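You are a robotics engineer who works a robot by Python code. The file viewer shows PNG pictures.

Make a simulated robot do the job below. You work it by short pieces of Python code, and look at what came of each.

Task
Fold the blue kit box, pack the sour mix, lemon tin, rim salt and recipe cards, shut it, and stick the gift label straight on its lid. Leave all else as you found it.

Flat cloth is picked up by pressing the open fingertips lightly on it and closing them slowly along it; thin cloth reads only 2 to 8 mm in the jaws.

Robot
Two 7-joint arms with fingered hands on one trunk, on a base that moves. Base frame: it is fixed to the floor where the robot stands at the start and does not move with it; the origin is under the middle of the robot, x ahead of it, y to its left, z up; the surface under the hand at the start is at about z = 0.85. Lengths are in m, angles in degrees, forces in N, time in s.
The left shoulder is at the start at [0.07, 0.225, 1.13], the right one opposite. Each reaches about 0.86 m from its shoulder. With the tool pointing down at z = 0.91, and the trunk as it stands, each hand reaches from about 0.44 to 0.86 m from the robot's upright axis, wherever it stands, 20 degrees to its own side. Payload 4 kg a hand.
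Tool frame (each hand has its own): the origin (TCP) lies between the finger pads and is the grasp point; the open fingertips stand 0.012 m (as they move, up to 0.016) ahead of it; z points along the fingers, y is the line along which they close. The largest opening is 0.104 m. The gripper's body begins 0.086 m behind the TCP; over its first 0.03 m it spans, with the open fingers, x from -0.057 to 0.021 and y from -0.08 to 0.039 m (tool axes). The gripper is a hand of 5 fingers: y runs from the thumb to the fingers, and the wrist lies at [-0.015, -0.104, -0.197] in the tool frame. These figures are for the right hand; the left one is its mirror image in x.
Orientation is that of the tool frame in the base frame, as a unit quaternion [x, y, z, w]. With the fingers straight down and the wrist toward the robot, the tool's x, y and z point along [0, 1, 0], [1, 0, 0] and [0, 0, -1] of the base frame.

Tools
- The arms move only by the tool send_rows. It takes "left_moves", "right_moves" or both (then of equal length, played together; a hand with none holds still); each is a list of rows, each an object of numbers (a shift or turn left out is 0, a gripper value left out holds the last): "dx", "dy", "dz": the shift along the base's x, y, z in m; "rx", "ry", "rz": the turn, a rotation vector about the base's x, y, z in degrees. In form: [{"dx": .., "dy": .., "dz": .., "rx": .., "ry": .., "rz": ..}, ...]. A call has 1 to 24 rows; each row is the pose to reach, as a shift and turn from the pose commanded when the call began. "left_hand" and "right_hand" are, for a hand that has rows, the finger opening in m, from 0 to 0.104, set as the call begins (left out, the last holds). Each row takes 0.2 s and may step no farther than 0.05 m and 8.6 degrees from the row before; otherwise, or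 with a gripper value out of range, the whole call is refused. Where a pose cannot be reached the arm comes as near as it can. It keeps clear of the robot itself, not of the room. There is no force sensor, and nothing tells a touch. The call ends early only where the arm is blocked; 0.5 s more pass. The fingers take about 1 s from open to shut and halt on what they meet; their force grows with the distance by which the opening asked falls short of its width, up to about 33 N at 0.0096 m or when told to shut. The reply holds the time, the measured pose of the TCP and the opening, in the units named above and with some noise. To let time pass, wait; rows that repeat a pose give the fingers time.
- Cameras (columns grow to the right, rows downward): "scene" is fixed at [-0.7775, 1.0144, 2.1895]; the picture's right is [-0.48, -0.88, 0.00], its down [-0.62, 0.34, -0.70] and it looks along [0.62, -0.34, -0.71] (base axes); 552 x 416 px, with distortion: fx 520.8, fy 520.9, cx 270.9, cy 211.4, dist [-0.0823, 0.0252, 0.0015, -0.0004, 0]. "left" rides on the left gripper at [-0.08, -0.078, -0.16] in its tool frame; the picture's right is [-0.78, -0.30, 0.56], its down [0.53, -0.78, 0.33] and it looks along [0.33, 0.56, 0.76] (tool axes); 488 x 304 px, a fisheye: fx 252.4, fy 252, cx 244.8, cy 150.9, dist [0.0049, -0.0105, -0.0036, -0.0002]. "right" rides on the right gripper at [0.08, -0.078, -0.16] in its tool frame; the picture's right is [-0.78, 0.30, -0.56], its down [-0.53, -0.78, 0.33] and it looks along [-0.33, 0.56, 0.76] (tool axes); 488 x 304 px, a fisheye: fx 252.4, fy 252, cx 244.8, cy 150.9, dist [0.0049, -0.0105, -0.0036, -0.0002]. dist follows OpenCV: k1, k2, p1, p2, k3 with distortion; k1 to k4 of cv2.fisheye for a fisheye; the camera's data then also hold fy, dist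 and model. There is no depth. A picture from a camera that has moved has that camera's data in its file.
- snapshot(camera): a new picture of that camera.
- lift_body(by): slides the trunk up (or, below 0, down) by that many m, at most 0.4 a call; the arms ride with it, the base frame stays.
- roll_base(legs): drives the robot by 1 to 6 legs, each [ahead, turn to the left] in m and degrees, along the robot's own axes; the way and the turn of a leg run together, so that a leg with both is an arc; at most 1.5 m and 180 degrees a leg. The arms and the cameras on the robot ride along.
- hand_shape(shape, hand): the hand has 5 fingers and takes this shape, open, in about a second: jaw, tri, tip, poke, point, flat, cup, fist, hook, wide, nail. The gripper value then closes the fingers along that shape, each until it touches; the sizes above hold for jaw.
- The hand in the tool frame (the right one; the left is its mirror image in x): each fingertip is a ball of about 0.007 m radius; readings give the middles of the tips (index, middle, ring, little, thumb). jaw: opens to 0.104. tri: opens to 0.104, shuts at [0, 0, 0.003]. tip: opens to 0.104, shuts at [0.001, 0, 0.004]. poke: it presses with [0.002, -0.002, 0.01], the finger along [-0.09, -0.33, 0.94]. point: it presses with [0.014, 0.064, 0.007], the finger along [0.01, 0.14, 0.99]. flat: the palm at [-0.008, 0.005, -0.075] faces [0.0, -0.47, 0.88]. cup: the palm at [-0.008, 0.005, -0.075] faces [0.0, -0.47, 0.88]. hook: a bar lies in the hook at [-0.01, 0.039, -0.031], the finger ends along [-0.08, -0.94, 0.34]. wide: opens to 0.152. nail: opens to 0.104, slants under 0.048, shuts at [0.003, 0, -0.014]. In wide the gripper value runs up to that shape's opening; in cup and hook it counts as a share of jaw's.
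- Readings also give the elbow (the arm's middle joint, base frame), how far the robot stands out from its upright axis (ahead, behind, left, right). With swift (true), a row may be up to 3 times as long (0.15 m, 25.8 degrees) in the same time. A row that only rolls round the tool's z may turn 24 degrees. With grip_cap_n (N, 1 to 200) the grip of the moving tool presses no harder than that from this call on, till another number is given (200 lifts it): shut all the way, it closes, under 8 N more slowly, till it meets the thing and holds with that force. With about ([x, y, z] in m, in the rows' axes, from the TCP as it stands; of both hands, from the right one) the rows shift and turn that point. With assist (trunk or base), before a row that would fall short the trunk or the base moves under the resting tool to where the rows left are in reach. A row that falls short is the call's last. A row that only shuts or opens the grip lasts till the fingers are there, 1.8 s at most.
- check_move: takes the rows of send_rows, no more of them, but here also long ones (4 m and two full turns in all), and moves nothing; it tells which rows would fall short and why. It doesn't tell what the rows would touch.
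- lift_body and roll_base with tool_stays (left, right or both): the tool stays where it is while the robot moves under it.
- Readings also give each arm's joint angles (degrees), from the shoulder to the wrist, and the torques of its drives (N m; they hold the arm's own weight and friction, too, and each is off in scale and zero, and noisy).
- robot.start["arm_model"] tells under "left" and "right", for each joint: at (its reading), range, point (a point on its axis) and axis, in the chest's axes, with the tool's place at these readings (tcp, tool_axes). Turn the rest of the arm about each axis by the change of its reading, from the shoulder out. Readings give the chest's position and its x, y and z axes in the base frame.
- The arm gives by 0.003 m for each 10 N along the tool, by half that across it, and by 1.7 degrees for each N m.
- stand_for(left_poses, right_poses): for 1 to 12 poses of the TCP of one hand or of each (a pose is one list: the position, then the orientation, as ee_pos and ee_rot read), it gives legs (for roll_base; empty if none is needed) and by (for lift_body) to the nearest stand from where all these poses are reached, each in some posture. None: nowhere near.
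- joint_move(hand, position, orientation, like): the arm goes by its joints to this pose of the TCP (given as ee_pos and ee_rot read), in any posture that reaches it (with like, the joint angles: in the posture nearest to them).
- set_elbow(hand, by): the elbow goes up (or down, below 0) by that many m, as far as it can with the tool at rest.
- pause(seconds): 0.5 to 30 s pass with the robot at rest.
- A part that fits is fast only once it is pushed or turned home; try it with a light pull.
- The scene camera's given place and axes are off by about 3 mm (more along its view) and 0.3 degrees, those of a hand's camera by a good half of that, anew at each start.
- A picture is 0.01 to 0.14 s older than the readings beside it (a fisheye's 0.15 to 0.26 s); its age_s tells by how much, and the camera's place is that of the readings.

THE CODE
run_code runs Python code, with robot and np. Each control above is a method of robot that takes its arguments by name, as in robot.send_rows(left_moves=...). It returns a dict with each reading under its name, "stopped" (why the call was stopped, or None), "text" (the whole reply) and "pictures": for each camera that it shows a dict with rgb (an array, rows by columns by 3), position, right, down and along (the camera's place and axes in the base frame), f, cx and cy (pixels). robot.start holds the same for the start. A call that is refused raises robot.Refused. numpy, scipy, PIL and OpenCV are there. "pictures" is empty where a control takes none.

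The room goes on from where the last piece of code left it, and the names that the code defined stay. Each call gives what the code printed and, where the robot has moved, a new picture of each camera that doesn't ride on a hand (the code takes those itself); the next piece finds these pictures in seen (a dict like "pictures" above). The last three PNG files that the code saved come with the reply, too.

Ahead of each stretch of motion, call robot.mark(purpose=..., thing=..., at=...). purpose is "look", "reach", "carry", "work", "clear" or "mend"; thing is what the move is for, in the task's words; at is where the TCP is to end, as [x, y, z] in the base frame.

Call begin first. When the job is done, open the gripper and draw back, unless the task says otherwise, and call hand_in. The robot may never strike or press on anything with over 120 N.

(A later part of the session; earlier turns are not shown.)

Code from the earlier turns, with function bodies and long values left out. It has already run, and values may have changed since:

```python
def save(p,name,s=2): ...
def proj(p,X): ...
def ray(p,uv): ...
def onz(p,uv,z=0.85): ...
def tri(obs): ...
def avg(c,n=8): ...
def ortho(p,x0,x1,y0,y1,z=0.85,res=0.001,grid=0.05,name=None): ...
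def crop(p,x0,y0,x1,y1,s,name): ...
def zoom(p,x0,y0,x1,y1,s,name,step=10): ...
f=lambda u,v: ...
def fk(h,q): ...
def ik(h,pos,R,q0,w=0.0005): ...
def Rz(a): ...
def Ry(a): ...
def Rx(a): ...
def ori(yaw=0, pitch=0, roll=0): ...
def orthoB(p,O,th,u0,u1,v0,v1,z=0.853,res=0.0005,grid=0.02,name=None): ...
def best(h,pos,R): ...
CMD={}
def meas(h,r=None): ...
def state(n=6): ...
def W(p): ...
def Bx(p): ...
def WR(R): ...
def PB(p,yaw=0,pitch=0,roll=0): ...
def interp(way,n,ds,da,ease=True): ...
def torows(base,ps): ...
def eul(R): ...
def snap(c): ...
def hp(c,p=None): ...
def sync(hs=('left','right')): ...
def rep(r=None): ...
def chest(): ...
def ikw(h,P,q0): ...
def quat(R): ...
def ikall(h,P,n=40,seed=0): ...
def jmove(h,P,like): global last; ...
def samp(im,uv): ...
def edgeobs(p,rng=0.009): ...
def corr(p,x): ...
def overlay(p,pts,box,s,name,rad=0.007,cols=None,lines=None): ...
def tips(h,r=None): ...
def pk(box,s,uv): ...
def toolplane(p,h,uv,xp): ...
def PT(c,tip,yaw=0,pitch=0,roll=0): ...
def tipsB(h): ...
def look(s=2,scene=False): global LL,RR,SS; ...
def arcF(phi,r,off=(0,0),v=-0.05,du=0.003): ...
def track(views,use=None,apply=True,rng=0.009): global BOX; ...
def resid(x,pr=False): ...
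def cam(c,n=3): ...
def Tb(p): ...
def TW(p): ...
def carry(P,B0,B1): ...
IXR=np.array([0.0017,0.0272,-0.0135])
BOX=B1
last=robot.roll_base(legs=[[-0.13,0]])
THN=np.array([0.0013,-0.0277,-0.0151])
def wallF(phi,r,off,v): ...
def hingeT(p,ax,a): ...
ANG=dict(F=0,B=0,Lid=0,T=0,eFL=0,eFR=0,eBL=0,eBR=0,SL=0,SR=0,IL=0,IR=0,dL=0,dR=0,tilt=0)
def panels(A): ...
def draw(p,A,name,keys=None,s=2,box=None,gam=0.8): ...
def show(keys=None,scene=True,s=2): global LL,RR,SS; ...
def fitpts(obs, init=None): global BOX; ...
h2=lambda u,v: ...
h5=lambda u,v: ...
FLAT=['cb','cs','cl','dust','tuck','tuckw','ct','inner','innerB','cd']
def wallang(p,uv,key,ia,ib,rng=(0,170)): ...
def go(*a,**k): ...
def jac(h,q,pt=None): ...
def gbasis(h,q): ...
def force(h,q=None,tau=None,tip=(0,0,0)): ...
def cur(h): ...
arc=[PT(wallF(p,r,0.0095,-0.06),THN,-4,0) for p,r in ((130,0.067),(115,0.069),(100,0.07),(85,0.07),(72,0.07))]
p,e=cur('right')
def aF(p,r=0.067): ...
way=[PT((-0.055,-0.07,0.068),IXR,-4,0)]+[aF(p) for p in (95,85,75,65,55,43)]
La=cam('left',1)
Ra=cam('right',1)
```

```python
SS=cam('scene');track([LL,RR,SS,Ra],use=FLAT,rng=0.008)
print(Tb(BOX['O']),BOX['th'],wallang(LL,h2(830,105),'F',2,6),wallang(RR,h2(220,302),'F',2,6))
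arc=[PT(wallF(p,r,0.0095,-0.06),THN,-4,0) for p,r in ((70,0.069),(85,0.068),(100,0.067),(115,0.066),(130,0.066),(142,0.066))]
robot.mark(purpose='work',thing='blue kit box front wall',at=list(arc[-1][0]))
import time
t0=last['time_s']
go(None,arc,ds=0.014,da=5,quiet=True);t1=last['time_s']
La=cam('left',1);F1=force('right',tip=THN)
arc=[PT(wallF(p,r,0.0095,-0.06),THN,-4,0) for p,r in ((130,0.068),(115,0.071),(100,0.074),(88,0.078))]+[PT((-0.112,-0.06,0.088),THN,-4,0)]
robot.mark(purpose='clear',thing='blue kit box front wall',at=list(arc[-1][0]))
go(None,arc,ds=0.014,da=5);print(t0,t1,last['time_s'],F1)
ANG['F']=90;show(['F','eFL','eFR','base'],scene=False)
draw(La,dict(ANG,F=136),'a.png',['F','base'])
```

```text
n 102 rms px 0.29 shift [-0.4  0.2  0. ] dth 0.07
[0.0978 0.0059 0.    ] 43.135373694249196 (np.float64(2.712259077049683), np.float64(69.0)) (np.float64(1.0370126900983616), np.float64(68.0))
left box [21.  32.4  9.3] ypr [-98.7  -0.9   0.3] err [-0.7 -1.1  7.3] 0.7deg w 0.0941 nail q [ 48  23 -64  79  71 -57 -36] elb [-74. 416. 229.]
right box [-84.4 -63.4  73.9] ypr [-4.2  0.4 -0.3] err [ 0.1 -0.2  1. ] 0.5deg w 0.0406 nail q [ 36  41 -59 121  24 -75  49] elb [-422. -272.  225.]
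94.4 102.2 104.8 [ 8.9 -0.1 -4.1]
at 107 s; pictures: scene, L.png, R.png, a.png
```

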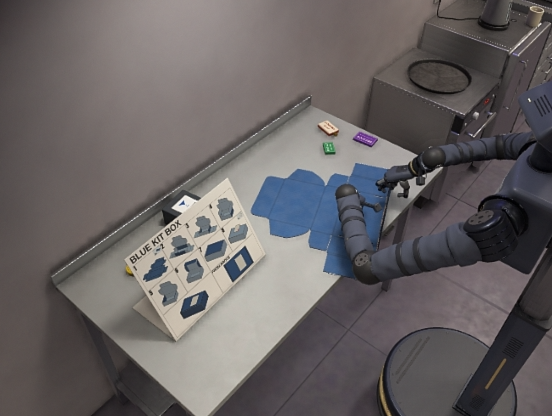

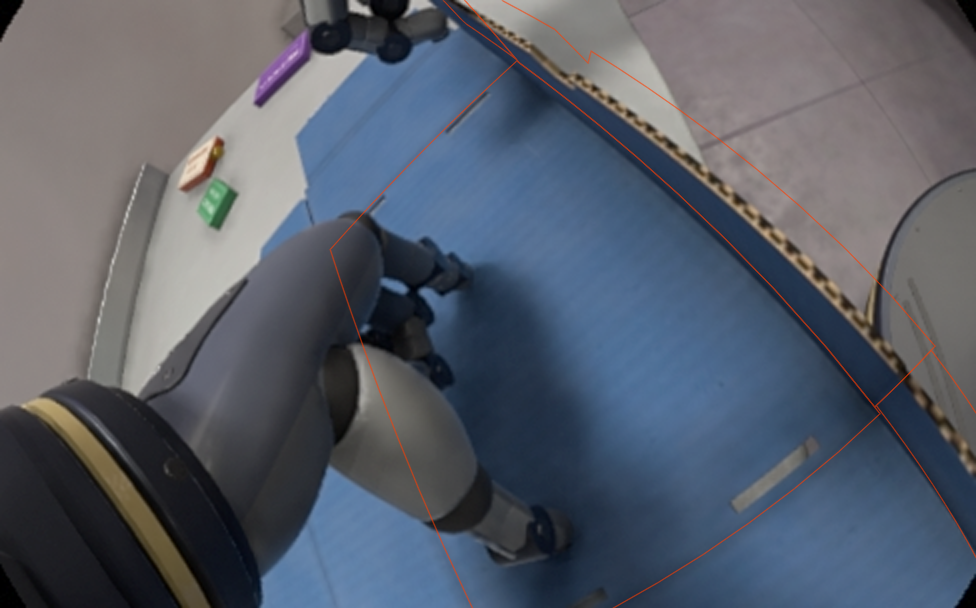

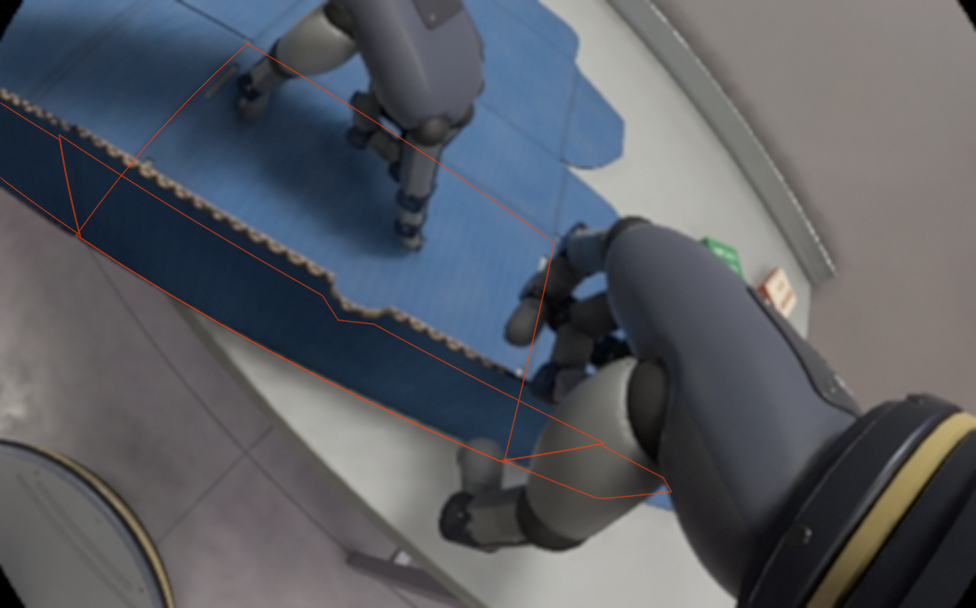

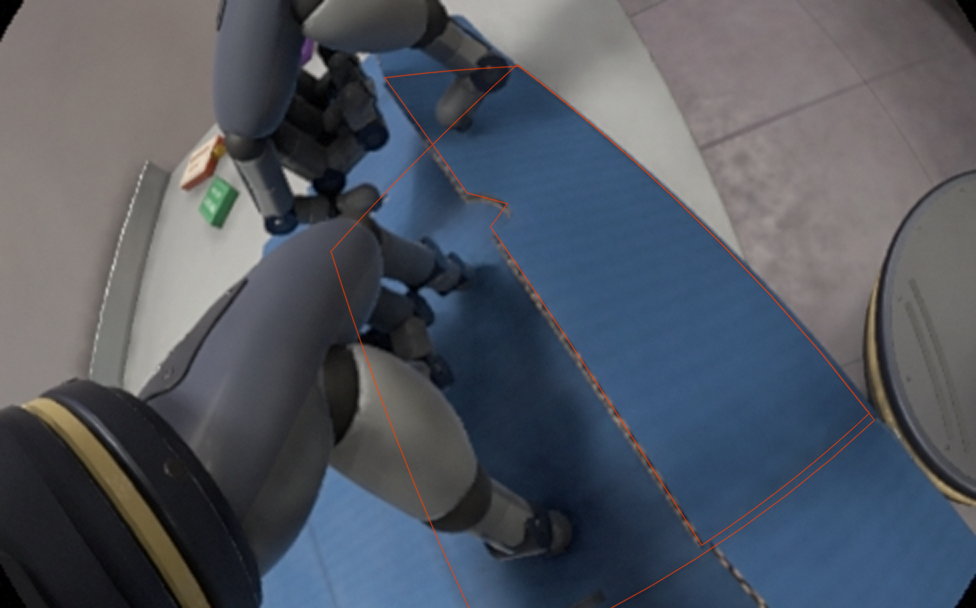

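```python
SS=cam('scene');track([LL,RR,SS,La],use=FLAT,rng=0.008)
print(Tb(BOX['O']),BOX['th'],wallang(LL,h2(760,224),'F',2,6),wallang(RR,h2(220,214),'F',2,6))
way=[PT((-0.057,-0.07,0.068),IXR,-4,0)]+[aF(p) for p in (95,85,75,63)]
robot.mark(purpose='mend',thing='blue kit box front wall, bent back to square',at=list(way[-1][0]))
go(None,way,ds=0.014,da=5,quiet=True)
Ra=cam('right',1)
go(None,[aF(p) for p in (75,85,96)],ds=0.016,da=6)
ANG['F']=90;show(['F','eFL','eFR','base'],scene=False)
draw(Ra,dict(ANG,F=64),'a.png',['F','base'])
```

```text
n 99 rms px 0.48 shift [ 2.1 -0.6  0. ] dth 0.72
[0.0999 0.0061 0.    ] 43.853971757799926 (np.float64(3.786508179590429), np.float64(95.5)) (np.float64(1.6716135444442084), np.float64(94.0))
left box [18.9 32.7  9.4] ypr [-99.5  -0.9   0.4] err [-1.1 -1.2  7.4] 0.7deg w 0.0941 nail q [ 48  23 -64  79  71 -58 -36] elb [-71. 418. 229.]
right box [-93.4 -68.8  56.6] ypr [-4.1  0.4 -0.1] err [-0.4  0.9  3.3] 0.4deg w 0.0397 nail q [ 34  43 -59 120  24 -71  48] elb [-442. -268.  226.]
at 117 s; pictures: scene, L.png, R.png, a.png
```

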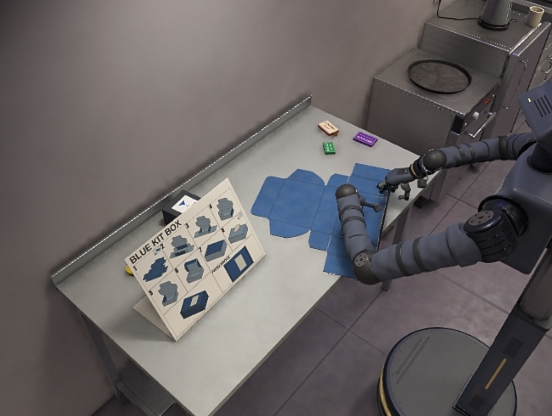

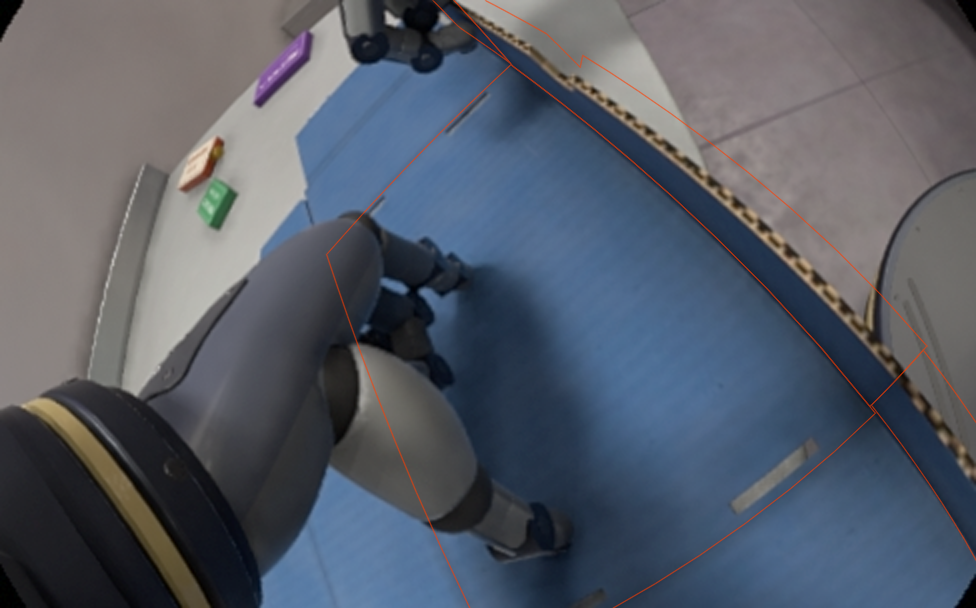

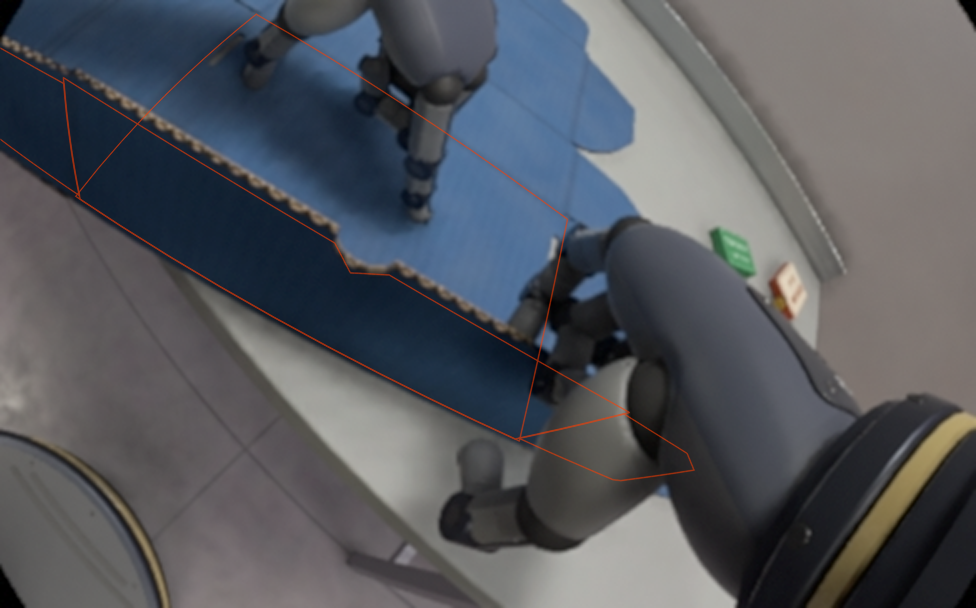

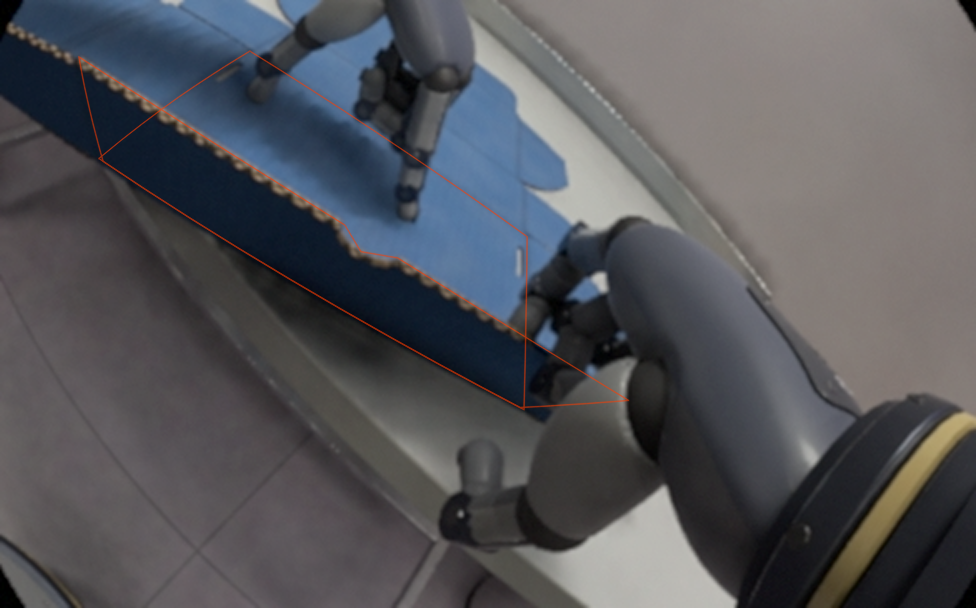

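```python
go(None,[aF(p,0.069) for p in (85,70,56)],ds=0.016,da=6,quiet=True)
piv=tipsB('left')[4]/1000;print('pivot',piv)
p,e=cur('left');THO=np.array(last['left_fingertips'][4])
Lp=PT((piv[0],piv[1],0.0055),THO,e[0],5)
go(Lp,[aF(p,0.069) for p in (70,82)],ds=0.012,da=3)
print(tipsB('left')[[0,4]],force('left'))
B0=dict(BOX);pw=W((piv[0],piv[1],0));P0=aF(82,0.069)
def rotB(a): return {'O':pw+Rz(a)@(B0['O']-pw),'th':B0['th']+a}
way=[carry(P0,B0,rotB(a)) for a in np.linspace(0,21.5-B0['th'],7)[1:]]
robot.mark(purpose='mend',thing='blue kit box, swung straight',at=list(way[-1][0]))
go(None,way,check=True)
go(None,way,ds=0.01,da=3)
BOX=rotB(21.5-B0['th']);print(Tb(BOX['O']))
show(None,scene=True)
```

```text
pivot [0.0273 0.0892 0.0094]
left box [18.8 34.5 15.6] ypr [-99.5   4.5   0.2] err [-0.7  1.8  4.2] 0.6deg w 0.0943 nail q [ 46  25 -62  81  75 -55 -39] elb [-77. 428. 222.]
right box [-108.3  -68.7   55.4] ypr [-4.1  5.7 -0.2] err [0.  1.2 0.8] 0.6deg w 0.0408 nail q [ 29  46 -60 124  16 -67  52] elb [-469. -272.  225.]
[[  8.6 -23.   17.9]
 [ 26.9  91.1  10.1]] [-2.3 -3.3 -8.1]
4 rows; every row is in reach
right fingertips at the last pose, as now bent (base frame): [[0.124, -0.01, 0.921], [0.094, -0.029, 0.951], [0.096, -0.046, 0.959], [0.097, -0.057, 0.966], [0.071, -0.026, 0.917]]
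left box [18. 31. 16.] ypr [-99.5   4.4   0.1] err [-1.4 -1.7  4.6] 0.6deg w 0.094 nail q [ 46  25 -62  81  75 -54 -40] elb [-73. 428. 223.]
right box [-158.9   -7.    55.4] ypr [-26.5   5.4  -0.1] err [-0.3 -0.6  0.8] 0.3deg w 0.0396 nail q [ 20  31 -64 132  -9 -97  71] elb [-461. -204.  160.]
[0.0639 0.0095 0.    ]
at 131 s; pictures: scene, L.png, R.png, S.png
```

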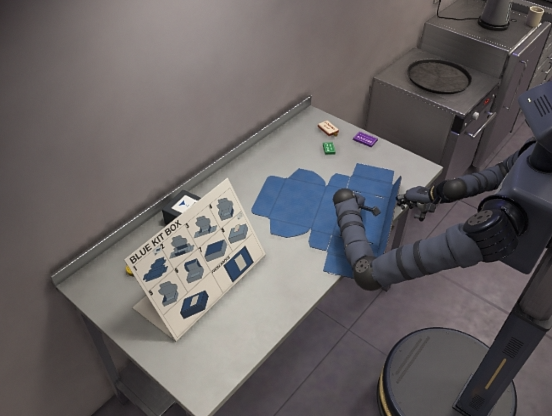

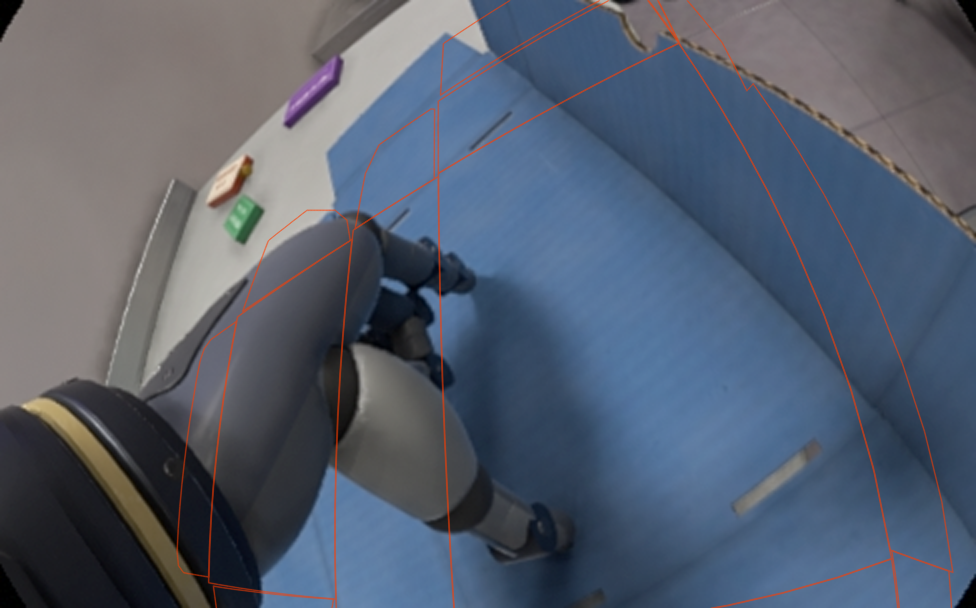

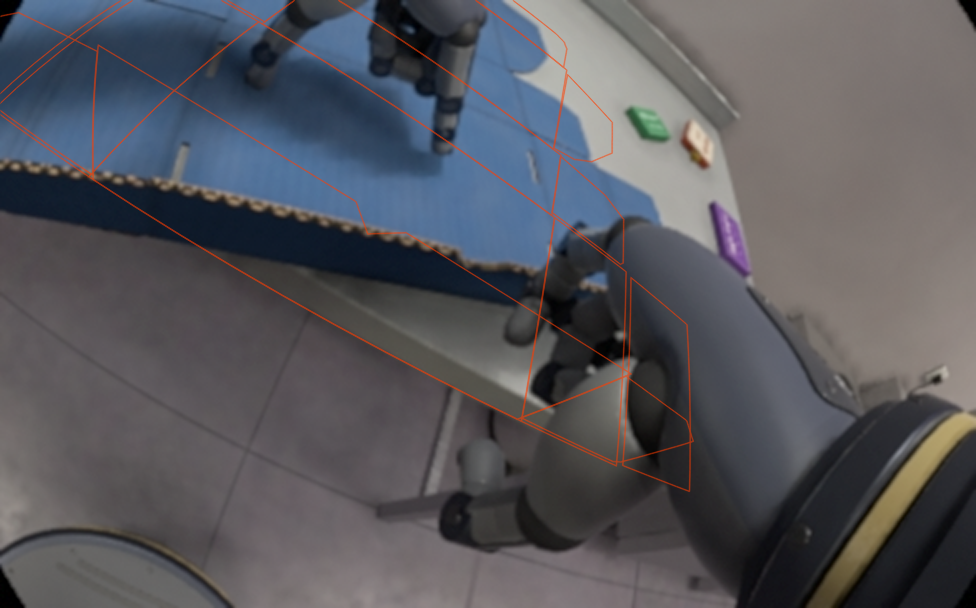

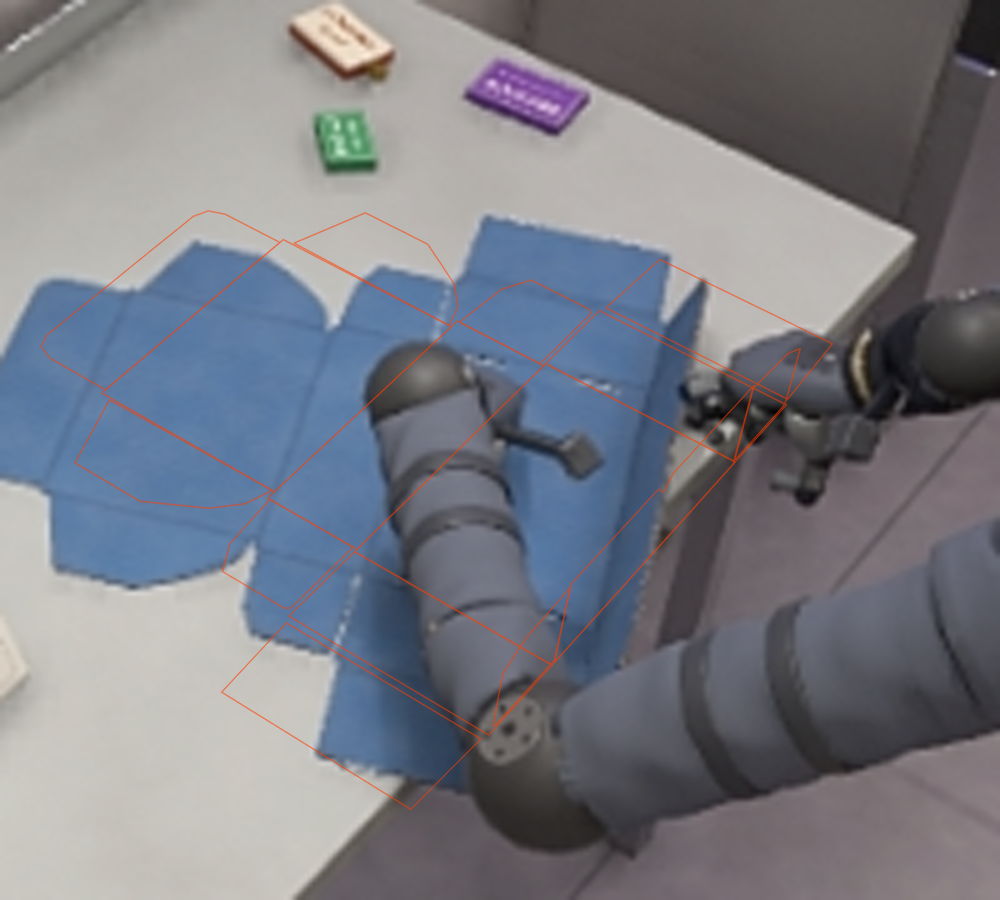

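```python
BOX=B0;track([LL,RR,SS],use=FLAT,rng=0.008)
print(Tb(BOX['O']),BOX['th'],wallang(LL,h2(830,118),'F',2,6),wallang(RR,h2(220,195),'F',2,6))
ANG['F']=63
p,e=cur('left');pr,er=cur('right')
Lw=[PB(p+[0,0,0.02],e[0],3),PB((0.0,0.10,0.11),-75,0)]
Rw=[PB(pr+[-0.005,0,0.04],er[0],5),PT((-0.07,-0.12,0.115),IXR,-8,0),PT((0.04,-0.22,0.085),IXR,0,-5),PT((0.092,-0.245,0.025),IXR,0,-7)]
go(Lw,Rw,check=True)
robot.mark(purpose='mend',thing='blue kit box, swung straight',at=list(PT((0.092,-0.245,0.0065),IXR,0,-7)[0]))
go(Lw,Rw,ds=0.035)
go(None,PT((0.090,-0.245,0.006),IXR,0,-7),ds=0.008)
print(tipsB('right')[[0,4]])
show(None,scene=False)
```

```text
n 84 rms px 0.59 shift [-1.9 -0.4  0. ] dth -0.26
[0.0983 0.005  0.    ] 43.59364359181732 (np.float64(0.9551438276450585), np.float64(70.5)) (np.float64(1.0633855899497227), np.float64(70.0))
11 rows; every row is in reach
left fingertips at the last pose, as now bent (base frame): [[0.19, 0.135, 0.957], [0.141, 0.175, 1.006], [0.147, 0.19, 1.014], [0.152, 0.2, 1.02], [0.09, 0.195, 0.958]]
right fingertips at the last pose, as now bent (base frame): [[0.444, -0.02, 0.876], [0.431, -0.045, 0.912], [0.442, -0.059, 0.92], [0.449, -0.067, 0.927], [0.405, -0.058, 0.883]]
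left box [ -2.2  98.8 108.6] ypr [-74.9  -0.1   0. ] err [-2.2 -1.2 -1.4] 0.1deg w 0.0999 nail q [ 46  39 -58 112  54 -66   8] elb [-73. 505. 251.]
right box [  63.7 -247.5   14.7] ypr [ 0.2 -6.5  0.1] err [ 0.3 -0.8 -0.2] 0.5deg w 0.0406 nail q [ 51  27 -51  58  53 -56  -2] elb [-326. -237.  253.]
left box [ -2.1  99.1 108.3] ypr [-74.9  -0.1   0. ] err [-2.1 -0.9 -1.7] 0.1deg w 0.0999 nail q [ 46  39 -58 112  54 -66   8] elb [-73. 505. 251.]
right box [  62.4 -245.2   -4.1] ypr [ 0.1 -6.9 -0.1] err [ 1.   1.5 -0. ] 0.2deg w 0.0406 nail q [ 50  26 -51  56  53 -54  -4] elb [-326. -229.  245.]
[[  90.8 -244.7    6.6]
 [  36.3 -243.7   14.6]]
at 138 s; pictures: scene, L.png, R.png
```

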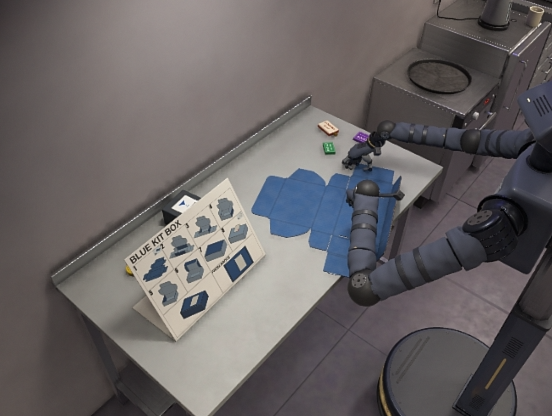

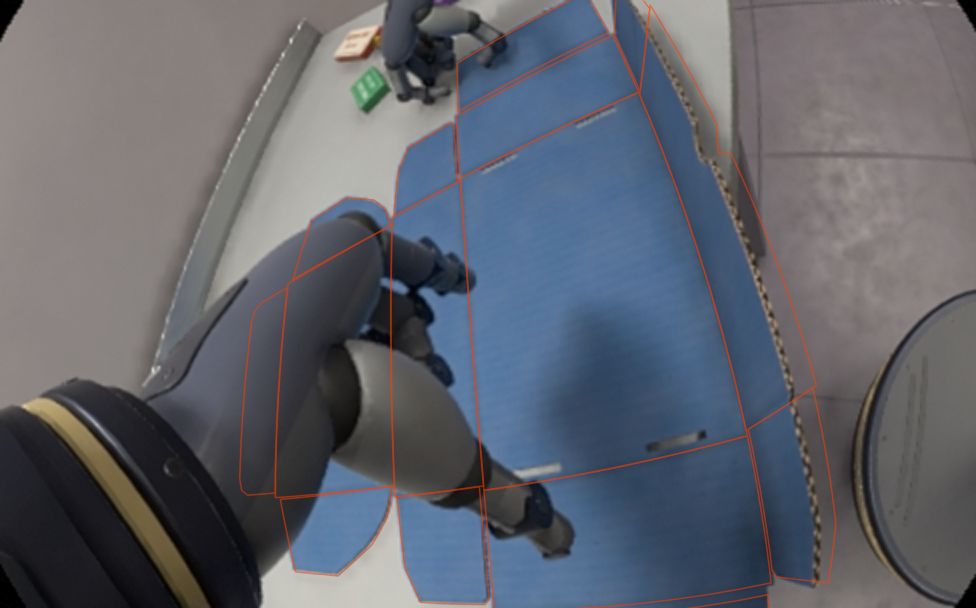

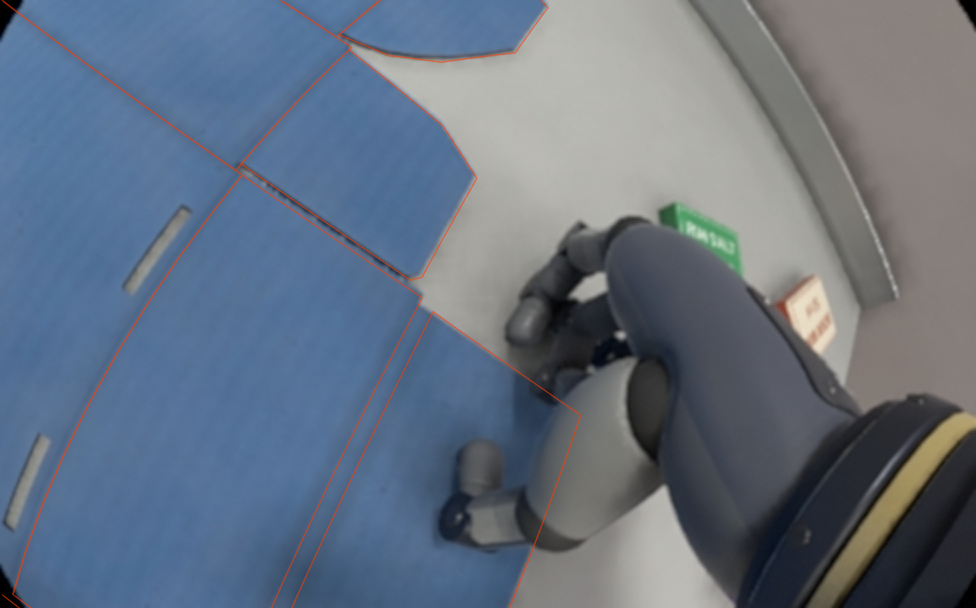

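```python
ANG['F']=70
B0=dict(BOX);pw=W((0.09,0.135,0));P0=PT((0.083,-0.245,0.005),IXR,0,-7)
way=[P0]+[carry(P0,B0,rotB(a)) for a in (-5,-10,-15)]
go(None,way,ds=0.012,da=3)
BOX=rotB(-15)
show(None,scene=True);track([LL,RR,SS],use=FLAT,rng=0.014,apply=False)
```

```text
left box [ -2.2  99.1 108.4] ypr [-74.9  -0.1   0. ] err [-2.2 -0.9 -1.6] 0.1deg w 0.0999 nail q [ 46  39 -58 112  54 -66   8] elb [-73. 505. 251.]
right box [ -42.6 -223.6   -4.4] ypr [-15.   -6.4   0.1] err [0.6 0.9 0.7] 0.6deg w 0.0417 nail q [ 35  42 -49  90  36 -61  32] elb [-430. -268.  227.]
n 108 rms px 0.75 shift [-0.7 -1.5  0. ] dth 0.41
at 140 s; pictures: scene, L.png, R.png, S.png
```

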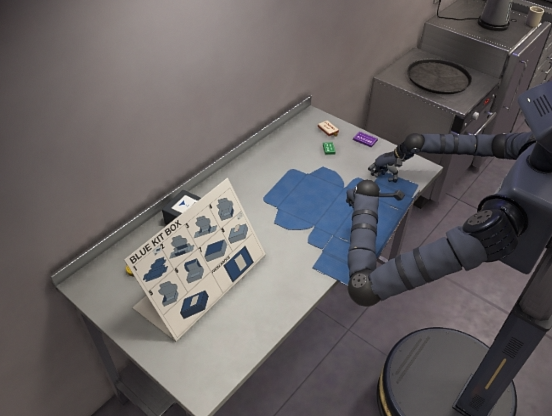

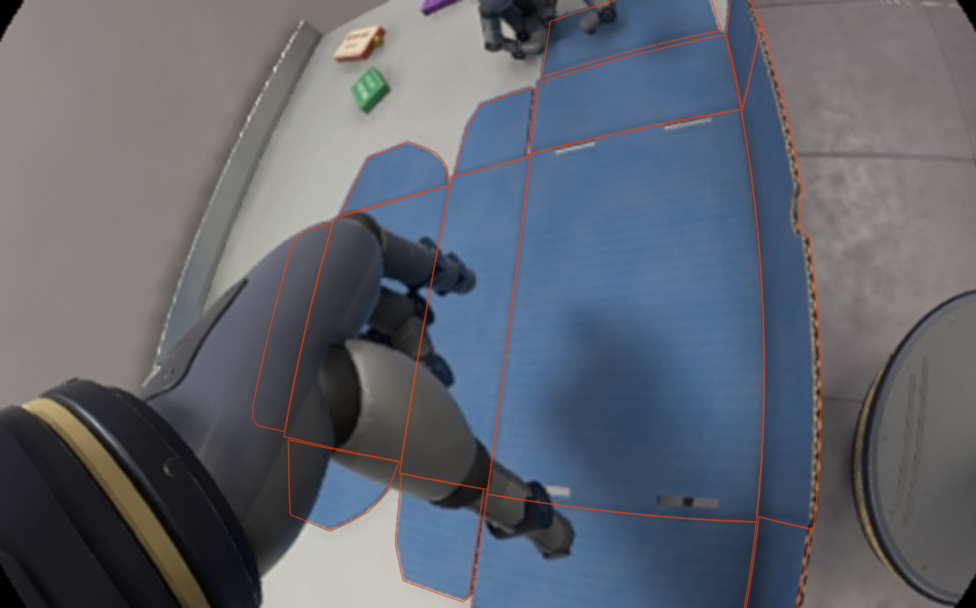

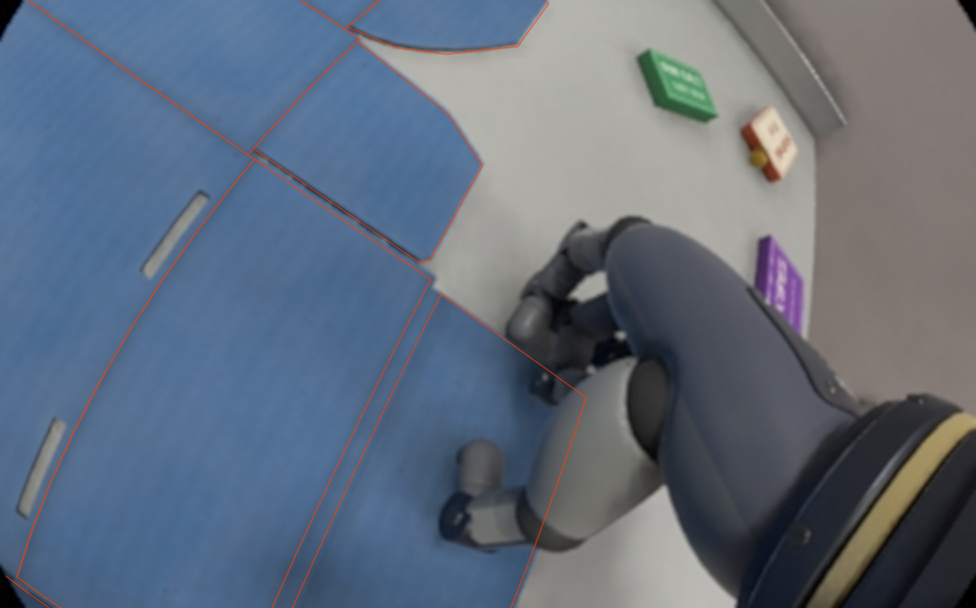

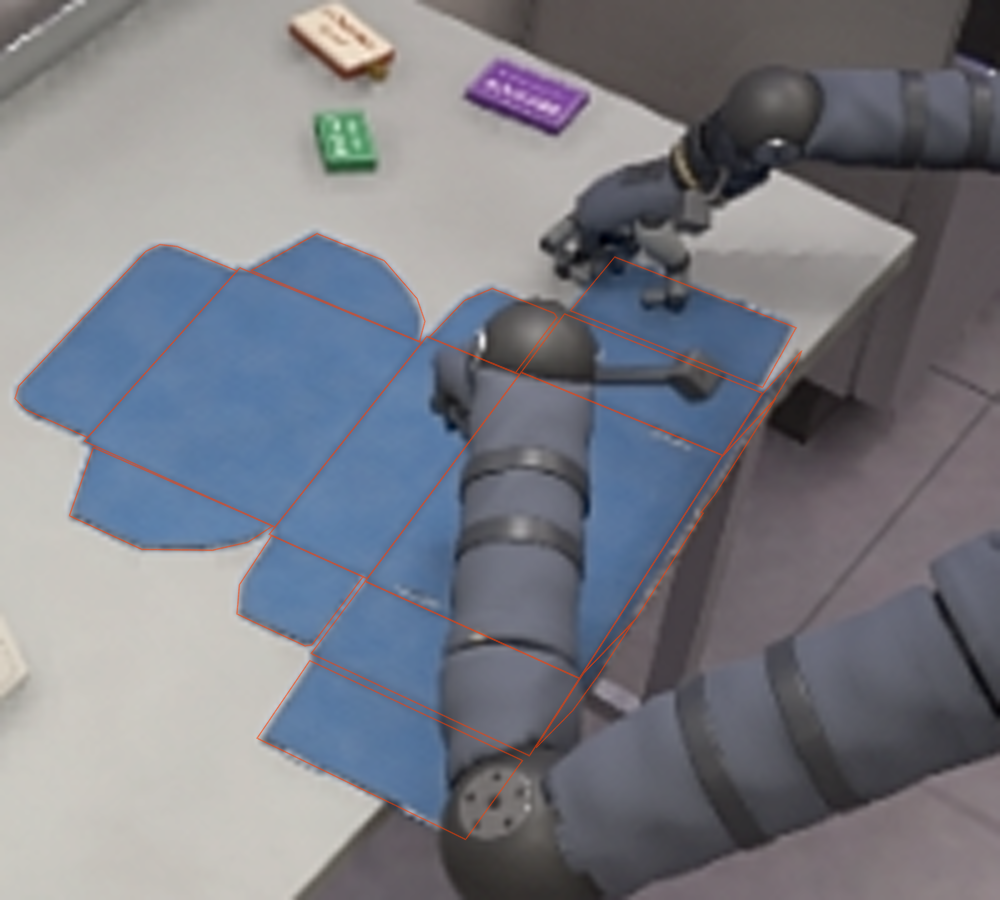

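```python
track([LL,RR,SS],use=FLAT,rng=0.008)
B0=dict(BOX);pw=W((0.09,0.135,0));P0=CMD['right'];da=20.7-B0['th']
go(None,[carry(P0,B0,rotB(a)) for a in (da/2,da)],ds=0.012,da=3)
BOX=rotB(da)
LL=cam('left');RR=cam('right');SS=cam('scene');track([LL,RR,SS],use=FLAT,rng=0.008)
print(Tb(BOX['O']),BOX['th'],'robot',Bx([*last['robot x, y, heading'][:2],0.85]),last['chest position'])
draw(SS,ANG,'S.png',None,5,(260,120,460,300))
# flat hand under the lid: reach test
FT=np.array([-0.012,0.106,-0.02])
c,Rc=chest()
def ikshift(h,P,q0,sh=(0,0,0)):
    c,Rc=chest();c=c+Rz(BOX['th'])@np.array(sh);q,e,a=ik(h,(P[0]-c)@Rc,Rc.T@P[1],q0);return q.round(),round(e,4),round(a,1)
for yaw in (60,70,80,90):
    for sh in [(0,0,0),(0.06,0,0),(0.06,0,-0.05)]:
        print(yaw,sh,ikshift('right',PT((0.21,-0.07,0.012),FT,yaw,15),last['right_joint angles'],sh))
```

```text
n 92 rms px 0.36 shift [-0.9 -1.4  0. ] dth 0.37
left box [ 11.8  77.9 108.3] ypr [-60.3  -0.1   0. ] err [-1.7 -1.3 -1.7] 0.1deg w 0.0999 nail q [ 46  39 -58 112  54 -66   8] elb [-159.  453.  251.]
right box [  -1.4 -237.3   -4.1] ypr [-8.9 -6.5 -0.1] err [-0.7 -0.8  1. ] 0.6deg w 0.0399 nail q [ 27  46 -47 103  28 -68  47] elb [-347. -401.  219.]
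n 96 rms px 0.76 shift [-0.9 -1.6  0. ] dth 0.09
[0.0363 0.0269 0.    ] 20.78831697460242 robot [-0.4617 -0.0075  0.    ] [-0.288, -0.079, 1.2811]
60 (0, 0, 0) (array([ 35.,  26., -38.,  62.,  86., -48., -64.]), np.float64(0.0), np.float64(0.0))
60 (0.06, 0, 0) (array([ 25.,  33., -37.,  79.,  82., -45., -56.]), np.float64(0.0), np.float64(0.0))
60 (0.06, 0, -0.05) (array([ 27.,  37., -37.,  87.,  79., -48., -46.]), np.float64(0.0), np.float64(0.0))
70 (0, 0, 0) (array([ 41.,  20., -30.,  46.,  86., -62., -82.]), np.float64(0.0), np.float64(0.0))
70 (0.06, 0, 0) (array([ 30.,  30., -35.,  67.,  89., -56., -72.]), np.float64(0.0), np.float64(0.0))
70 (0.06, 0, -0.05) (array([ 33.,  35., -38.,  76.,  90., -57., -63.]), np.float64(0.0), np.float64(0.0))
80 (0, 0, 0) (array([  59.,   11.,  -46.,    7.,  105.,  -71., -108.]), np.float64(0.001), np.float64(0.3))
80 (0.06, 0, 0) (array([ 38.,  24., -33.,  53.,  91., -68., -86.]), np.float64(0.0), np.float64(0.0))
80 (0.06, 0, -0.05) (array([ 39.,  30., -37.,  63.,  94., -68., -77.]), np.float64(0.0), np.float64(0.0))
90 (0, 0, 0) (array([  61.,   11.,  -56.,    7.,  112.,  -73., -113.]), np.float64(0.0188), np.float64(5.8))
90 (0.06, 0, 0) (array([  47.,   14.,  -19.,   29.,   77.,  -82., -103.]), np.float64(0.0), np.float64(0.0))
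90 (0.06, 0, -0.05) (array([ 46.,  20., -28.,  45.,  85., -83., -92.]), np.float64(0.0), np.float64(0.0))
at 142 s; pictures: scene, S.png
```

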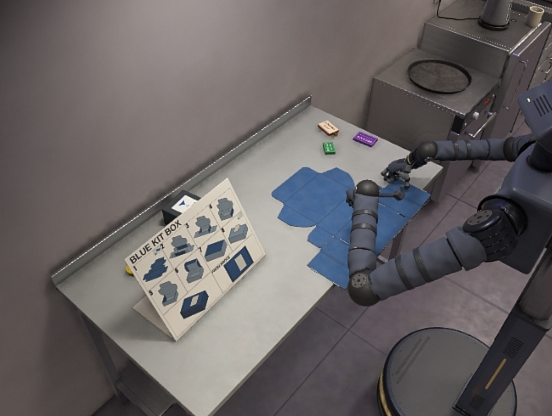

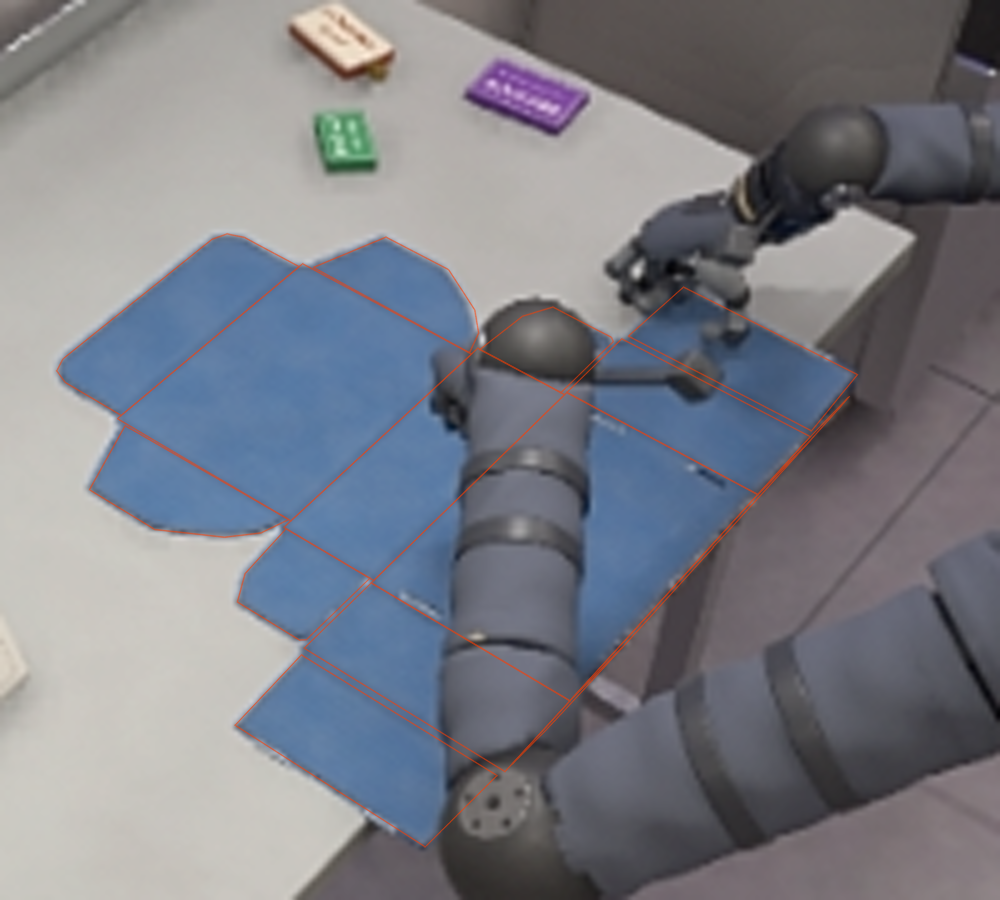

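```python
RUP=np.array([[0,-1,0],[0,0,-1],[1,0,0.]]).T
PNT=np.array([0.014,0.063,0.0])
def PU(c,yaw,slope,roll=0,tip=PNT,RB=RUP):
    R=WR(Rz(yaw)@Ry(slope)@Rx(roll)@RB);return (W(c)-R@tip,R)
def lidpt(B,Ld,s,off,v):
    b=np.radians(B);l=np.radians(B+Ld)
    return np.array([0.0812+0.078*np.cos(b)+s*np.cos(l)+off*np.sin(l),v,0.0015+0.078*np.sin(b)+s*np.sin(l)-off*np.cos(l)])
for yaw,sl,ro in ((70,12,0),(60,12,0),(65,12,-20),(65,12,20)):
    P=PU((0.24,-0.148,0.016),yaw,sl,ro)
    print(yaw,sl,ro,'x',(Rz(-BOX['th'])@P[1][:,0]).round(2))
    for m,q,el in ikall('right',P,16)[:4]: print('  ',int(m),q.round(),(el*1000).round())
THL=np.array([0.0,-0.043,0.003]);IXO=np.array([-0.003,0.043,0.004])
for pit in (0,-12):
    print(ikshift('left',PT((-0.066,0.05,0.01),THL,-20,pit),last['left_joint angles']))
```

```text
70 12 0 x [ 0.94 -0.34  0.  ]
   50 [ 64.  31. -78.  52. 112. -52. 114.] [-125. -381.  306.]
   50 [ 67.  31. -86.  52. -61.  49. -68.] [-120. -383.  320.]
   50 [ 56.  28. -58.  52. -86.  60. -64.] [-137. -368.  272.]
   50 [ 69.  32. -91.  52. -57.  47. -69.] [-117. -383.  328.]
60 12 0 x [ 0.87 -0.5   0.  ]
   56 [ 68.  35. -90.  62. -68.  38. -50.] [-126. -399.  327.]
   55 [ 56.  32. -65.  62. -88.  49. -47.] [-145. -389.  277.]
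   54 [ 53.  31. -59.  62. -93.  52. -47.] [-150. -384.  266.]
   53 [ 52.  30. -56.  62. -95.  54. -47.] [-152. -380.  259.]
65 12 -20 x [ 0.88 -0.33  0.33]
   57 [  47.   35.  -58.   73. -106.   42.  -54.] [-177. -403.  248.]
   57 [ 64.  39. -89.  73. -89.  27. -51.] [-146. -419.  315.]
   56 [  46.   34.  -56.   73. -107.   43.  -55.] [-179. -401.  244.]
   55 [  45.   34.  -54.   73. -108.   44.  -55.] [-181. -398.  239.]
65 12 20 x [ 0.82 -0.46 -0.33]
   24 [ 67.  19. -73.  26. 118. -69. 118.] [ -97. -319.  311.]
   24 [ 69.  20. -83.  26. -52.  67. -64.] [ -94. -321.  319.]
   24 [ 60.  15. -39.  26. -94.  76. -61.] [-103. -303.  287.]
   24 [ 69.  20. -82.  26. -52.  67. -64.] [ -94. -321.  319.]
(array([ 25.,  27., -60., 114.,  10., -75.,  45.]), np.float64(0.0), np.float64(0.0))
(array([ 34.,  25., -63., 107.,  24., -82.,  45.]), np.float64(0.0), np.float64(0.0))
at 142 s; pictures: none, as the robot has not moved
```

```python
def simpath(h,poses,q0,sh=(0,0,0)):
    q=np.array(q0,float)
    for P in poses:
        q,e,a=ikshift(h,P,q,sh);c,Rc=chest();c=c+Rz(BOX['th'])@np.array(sh)
        print((Bx(P[0])*1000).round(),q,e,a,'elb',(Bx(c+Rc@fk(h,q)[2][3])*1000).round())
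def bw(B):
    Ld=min(25,B*0.3)
    return PU(lidpt(B,Ld,0.083,0.0095,-0.148),65+10*min(B/90,1),12,-20)
simpath('right',[PU((0.2,-0.26,0.08),65,12,-20),PU((0.24,-0.148,0.016),65,12,-20)]+[bw(b) for b in range(15,140,15)],[50,35,-60,73,75,-42,126])
```

```text
[ 173. -235.  133.] [ 46.  54. -54.  86.  88. -46. 119.] 0.0 0.0 elb [-231. -486.  296.]
[ 213. -123.   69.] [ 48.  35. -60.  73.  75. -41. 126.] 0.0 0.0 elb [-174. -403.  251.]
[ 211. -124.   94.] [ 50.  37. -60.  76.  76. -44. 126.] 0.0 0.0 elb [-173. -413.  263.]
[ 191. -125.  139.] [ 51.  42. -59.  85.  76. -48. 131.] 0.0 0.0 elb [-183. -436.  278.]
[ 159. -126.  176.] [ 52.  47. -58.  95.  76. -51. 135.] 0.0 0.0 elb [-195. -458.  293.]
[ 117. -126.  201.] [ 51.  53. -57. 105.  77. -53. 140.] 0.0 0.0 elb [-216. -482.  306.]
[  70. -127.  214.] [ 49.  59. -56. 115.  77. -52. 143.] 0.0 0.0 elb [-241. -503.  319.]
[  24. -128.  212.] [ 46.  65. -56. 124.  75. -50. 146.] 0.0 0.0 elb [-268. -522.  332.]
[ -16. -128.  200.] [ 41.  70. -57. 131.  70. -46. 150.] 0.0 0.0 elb [-295. -534.  341.]
[ -51. -128.  178.] [ 35.  73. -59. 135.  62. -41. 155.] 0.0 0.0 elb [-314. -541.  345.]
[ -79. -128.  147.] [ 28.  74. -61. 137.  52. -36. 159.] 0.0 0.0 elb [-328. -543.  341.]
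at 142 s; pictures: none, as the robot has not moved
```

```python
pr,er=cur('right')
Rpre=PU((0.195,-0.245,0.06),65,12,-25)
Rw=[PB(pr+[0.01,0,0.03],er[0],-5),PB((0.11,-0.26,0.11),20,10),Rpre]
Lw=[PT((-0.05,0.06,0.07),THL,-30,0),PT((-0.066,0.05,0.025),THL,-20,0)]
go(Lw,Rw,check=True)
```

```text
24 rows; every row is in reach
left fingertips at the last pose, as now bent (base frame): [[0.166, 0.116, 0.875], [0.102, 0.124, 0.924], [0.099, 0.14, 0.932], [0.098, 0.151, 0.938], [0.048, 0.114, 0.876]]
right fingertips at the last pose, as now bent (base frame): [[0.385, -0.073, 0.939], [0.361, -0.099, 0.97], [0.344, -0.106, 0.967], [0.333, -0.113, 0.965], [0.362, -0.062, 0.988]]
at 142 s; pictures: scene
```

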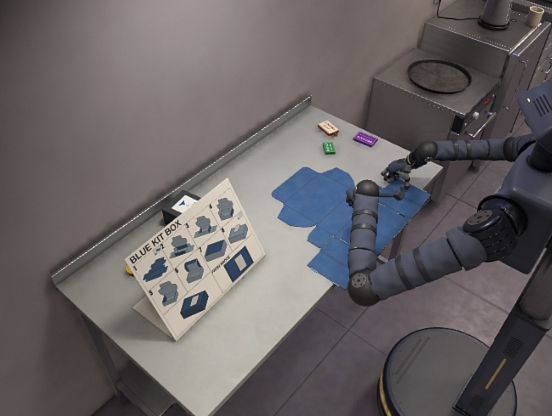

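```python
HS=[((0.008,0.030,-0.075),0.013),((-0.046,0.02,-0.08),0.012),((-0.015,-0.005,-0.095),0.033),((-0.015,-0.05,-0.125),0.04),((-0.015,-0.104,-0.197),0.05),((0.085,-0.085,-0.17),0.028),((0,-0.047,-0.057),0.014),((0.002,-0.04,-0.085),0.022),((0.005,0.055,-0.04),0.01),((-0.045,0.03,-0.05),0.01)]
HN=['iMCP','lMCP','palm','flange','wrist','cam','tMCP','thenar','iPIP','lPIP','index','middle','ring','little','thumb']
def spheres(h,P,ft=None):
    m=np.array([1 if h=='right' else -1,1,1]);ft=last[h+'_fingertips'] if ft is None else ft
    C=np.array([np.array(c)*m for c,r in HS]+list(ft));r=np.array([r for c,r in HS]+[0.008]*5)
    return np.array([Bx(P[0]+P[1]@c) for c in C]),r
def lowest(h,way):
    way=[CMD[h]]+(way if isinstance(way,list) else [way])
    out=[]
    for P in interp(way,12,0.045,8,False):
        C,r=spheres(h,P);i=np.argmin(C[:,2]-r);out.append('%s %d'%(HN[i],1000*(C[i,2]-r[i])))
    print(h,out)
lowest('right',Rw)
robot.mark(purpose='reach',thing='blue kit box back wall and lid',at=list(Rpre[0]))
go(Lw,Rw,lw=0.07)
last=robot.hand_shape(shape='point',hand='right');print(last['right_fingertips'],last['left_fingertips'])
print(tipsB('right'),tipsB('left')[[0,4]])
show(None,scene=True)
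```

```text
right ['index 55', 'thumb 98', 'thumb 113', 'thumb 115', 'index 113', 'index 109', 'lPIP 102', 'lPIP 90', 'lPIP 81', 'lPIP 73', 'lPIP 68', 'iPIP 61']
left box [-28.1  34.6  26.3] ypr [-19.8  -0.1  -0.1] err [-2.5 -0.7 -1.7] 0.2deg w 0.0703 nail q [ 30  29 -63 117  13 -77  49] elb [-245.  370.  175.]
right box [ 161.9 -218.9  107.8] ypr [-109.6  -77.1   24.2] err [-1.9 -0.1 -2.2] 0.3deg w 0.0412 nail q [ 24  38 -20  89  66 -60 112] elb [-262. -426.  196.]
[[0.0141, 0.0639, -0.0007], [-0.0094, -0.0084, -0.0522], [-0.0243, -0.0099, -0.0571], [-0.0365, -0.0097, -0.0597], [0.0187, 0.0329, -0.026]] [[0.0003, 0.0419, 0.0015], [0.0082, -0.0036, -0.0473], [0.0246, -0.0073, -0.0551], [0.0368, -0.008, -0.062], [-0.0003, -0.043, 0.0014]]
[[ 191.8 -247.3   57.4]
 [ 128.6 -260.4  122.7]
 [ 113.3 -259.7  118.9]
 [ 101.8 -258.4  114.3]
 [ 176.  -260.2   92.1]] [[ 12.3  18.7  26.2]
 [-67.7  47.   26.5]]
at 149 s; pictures: scene, L.png, R.png, S.png
```

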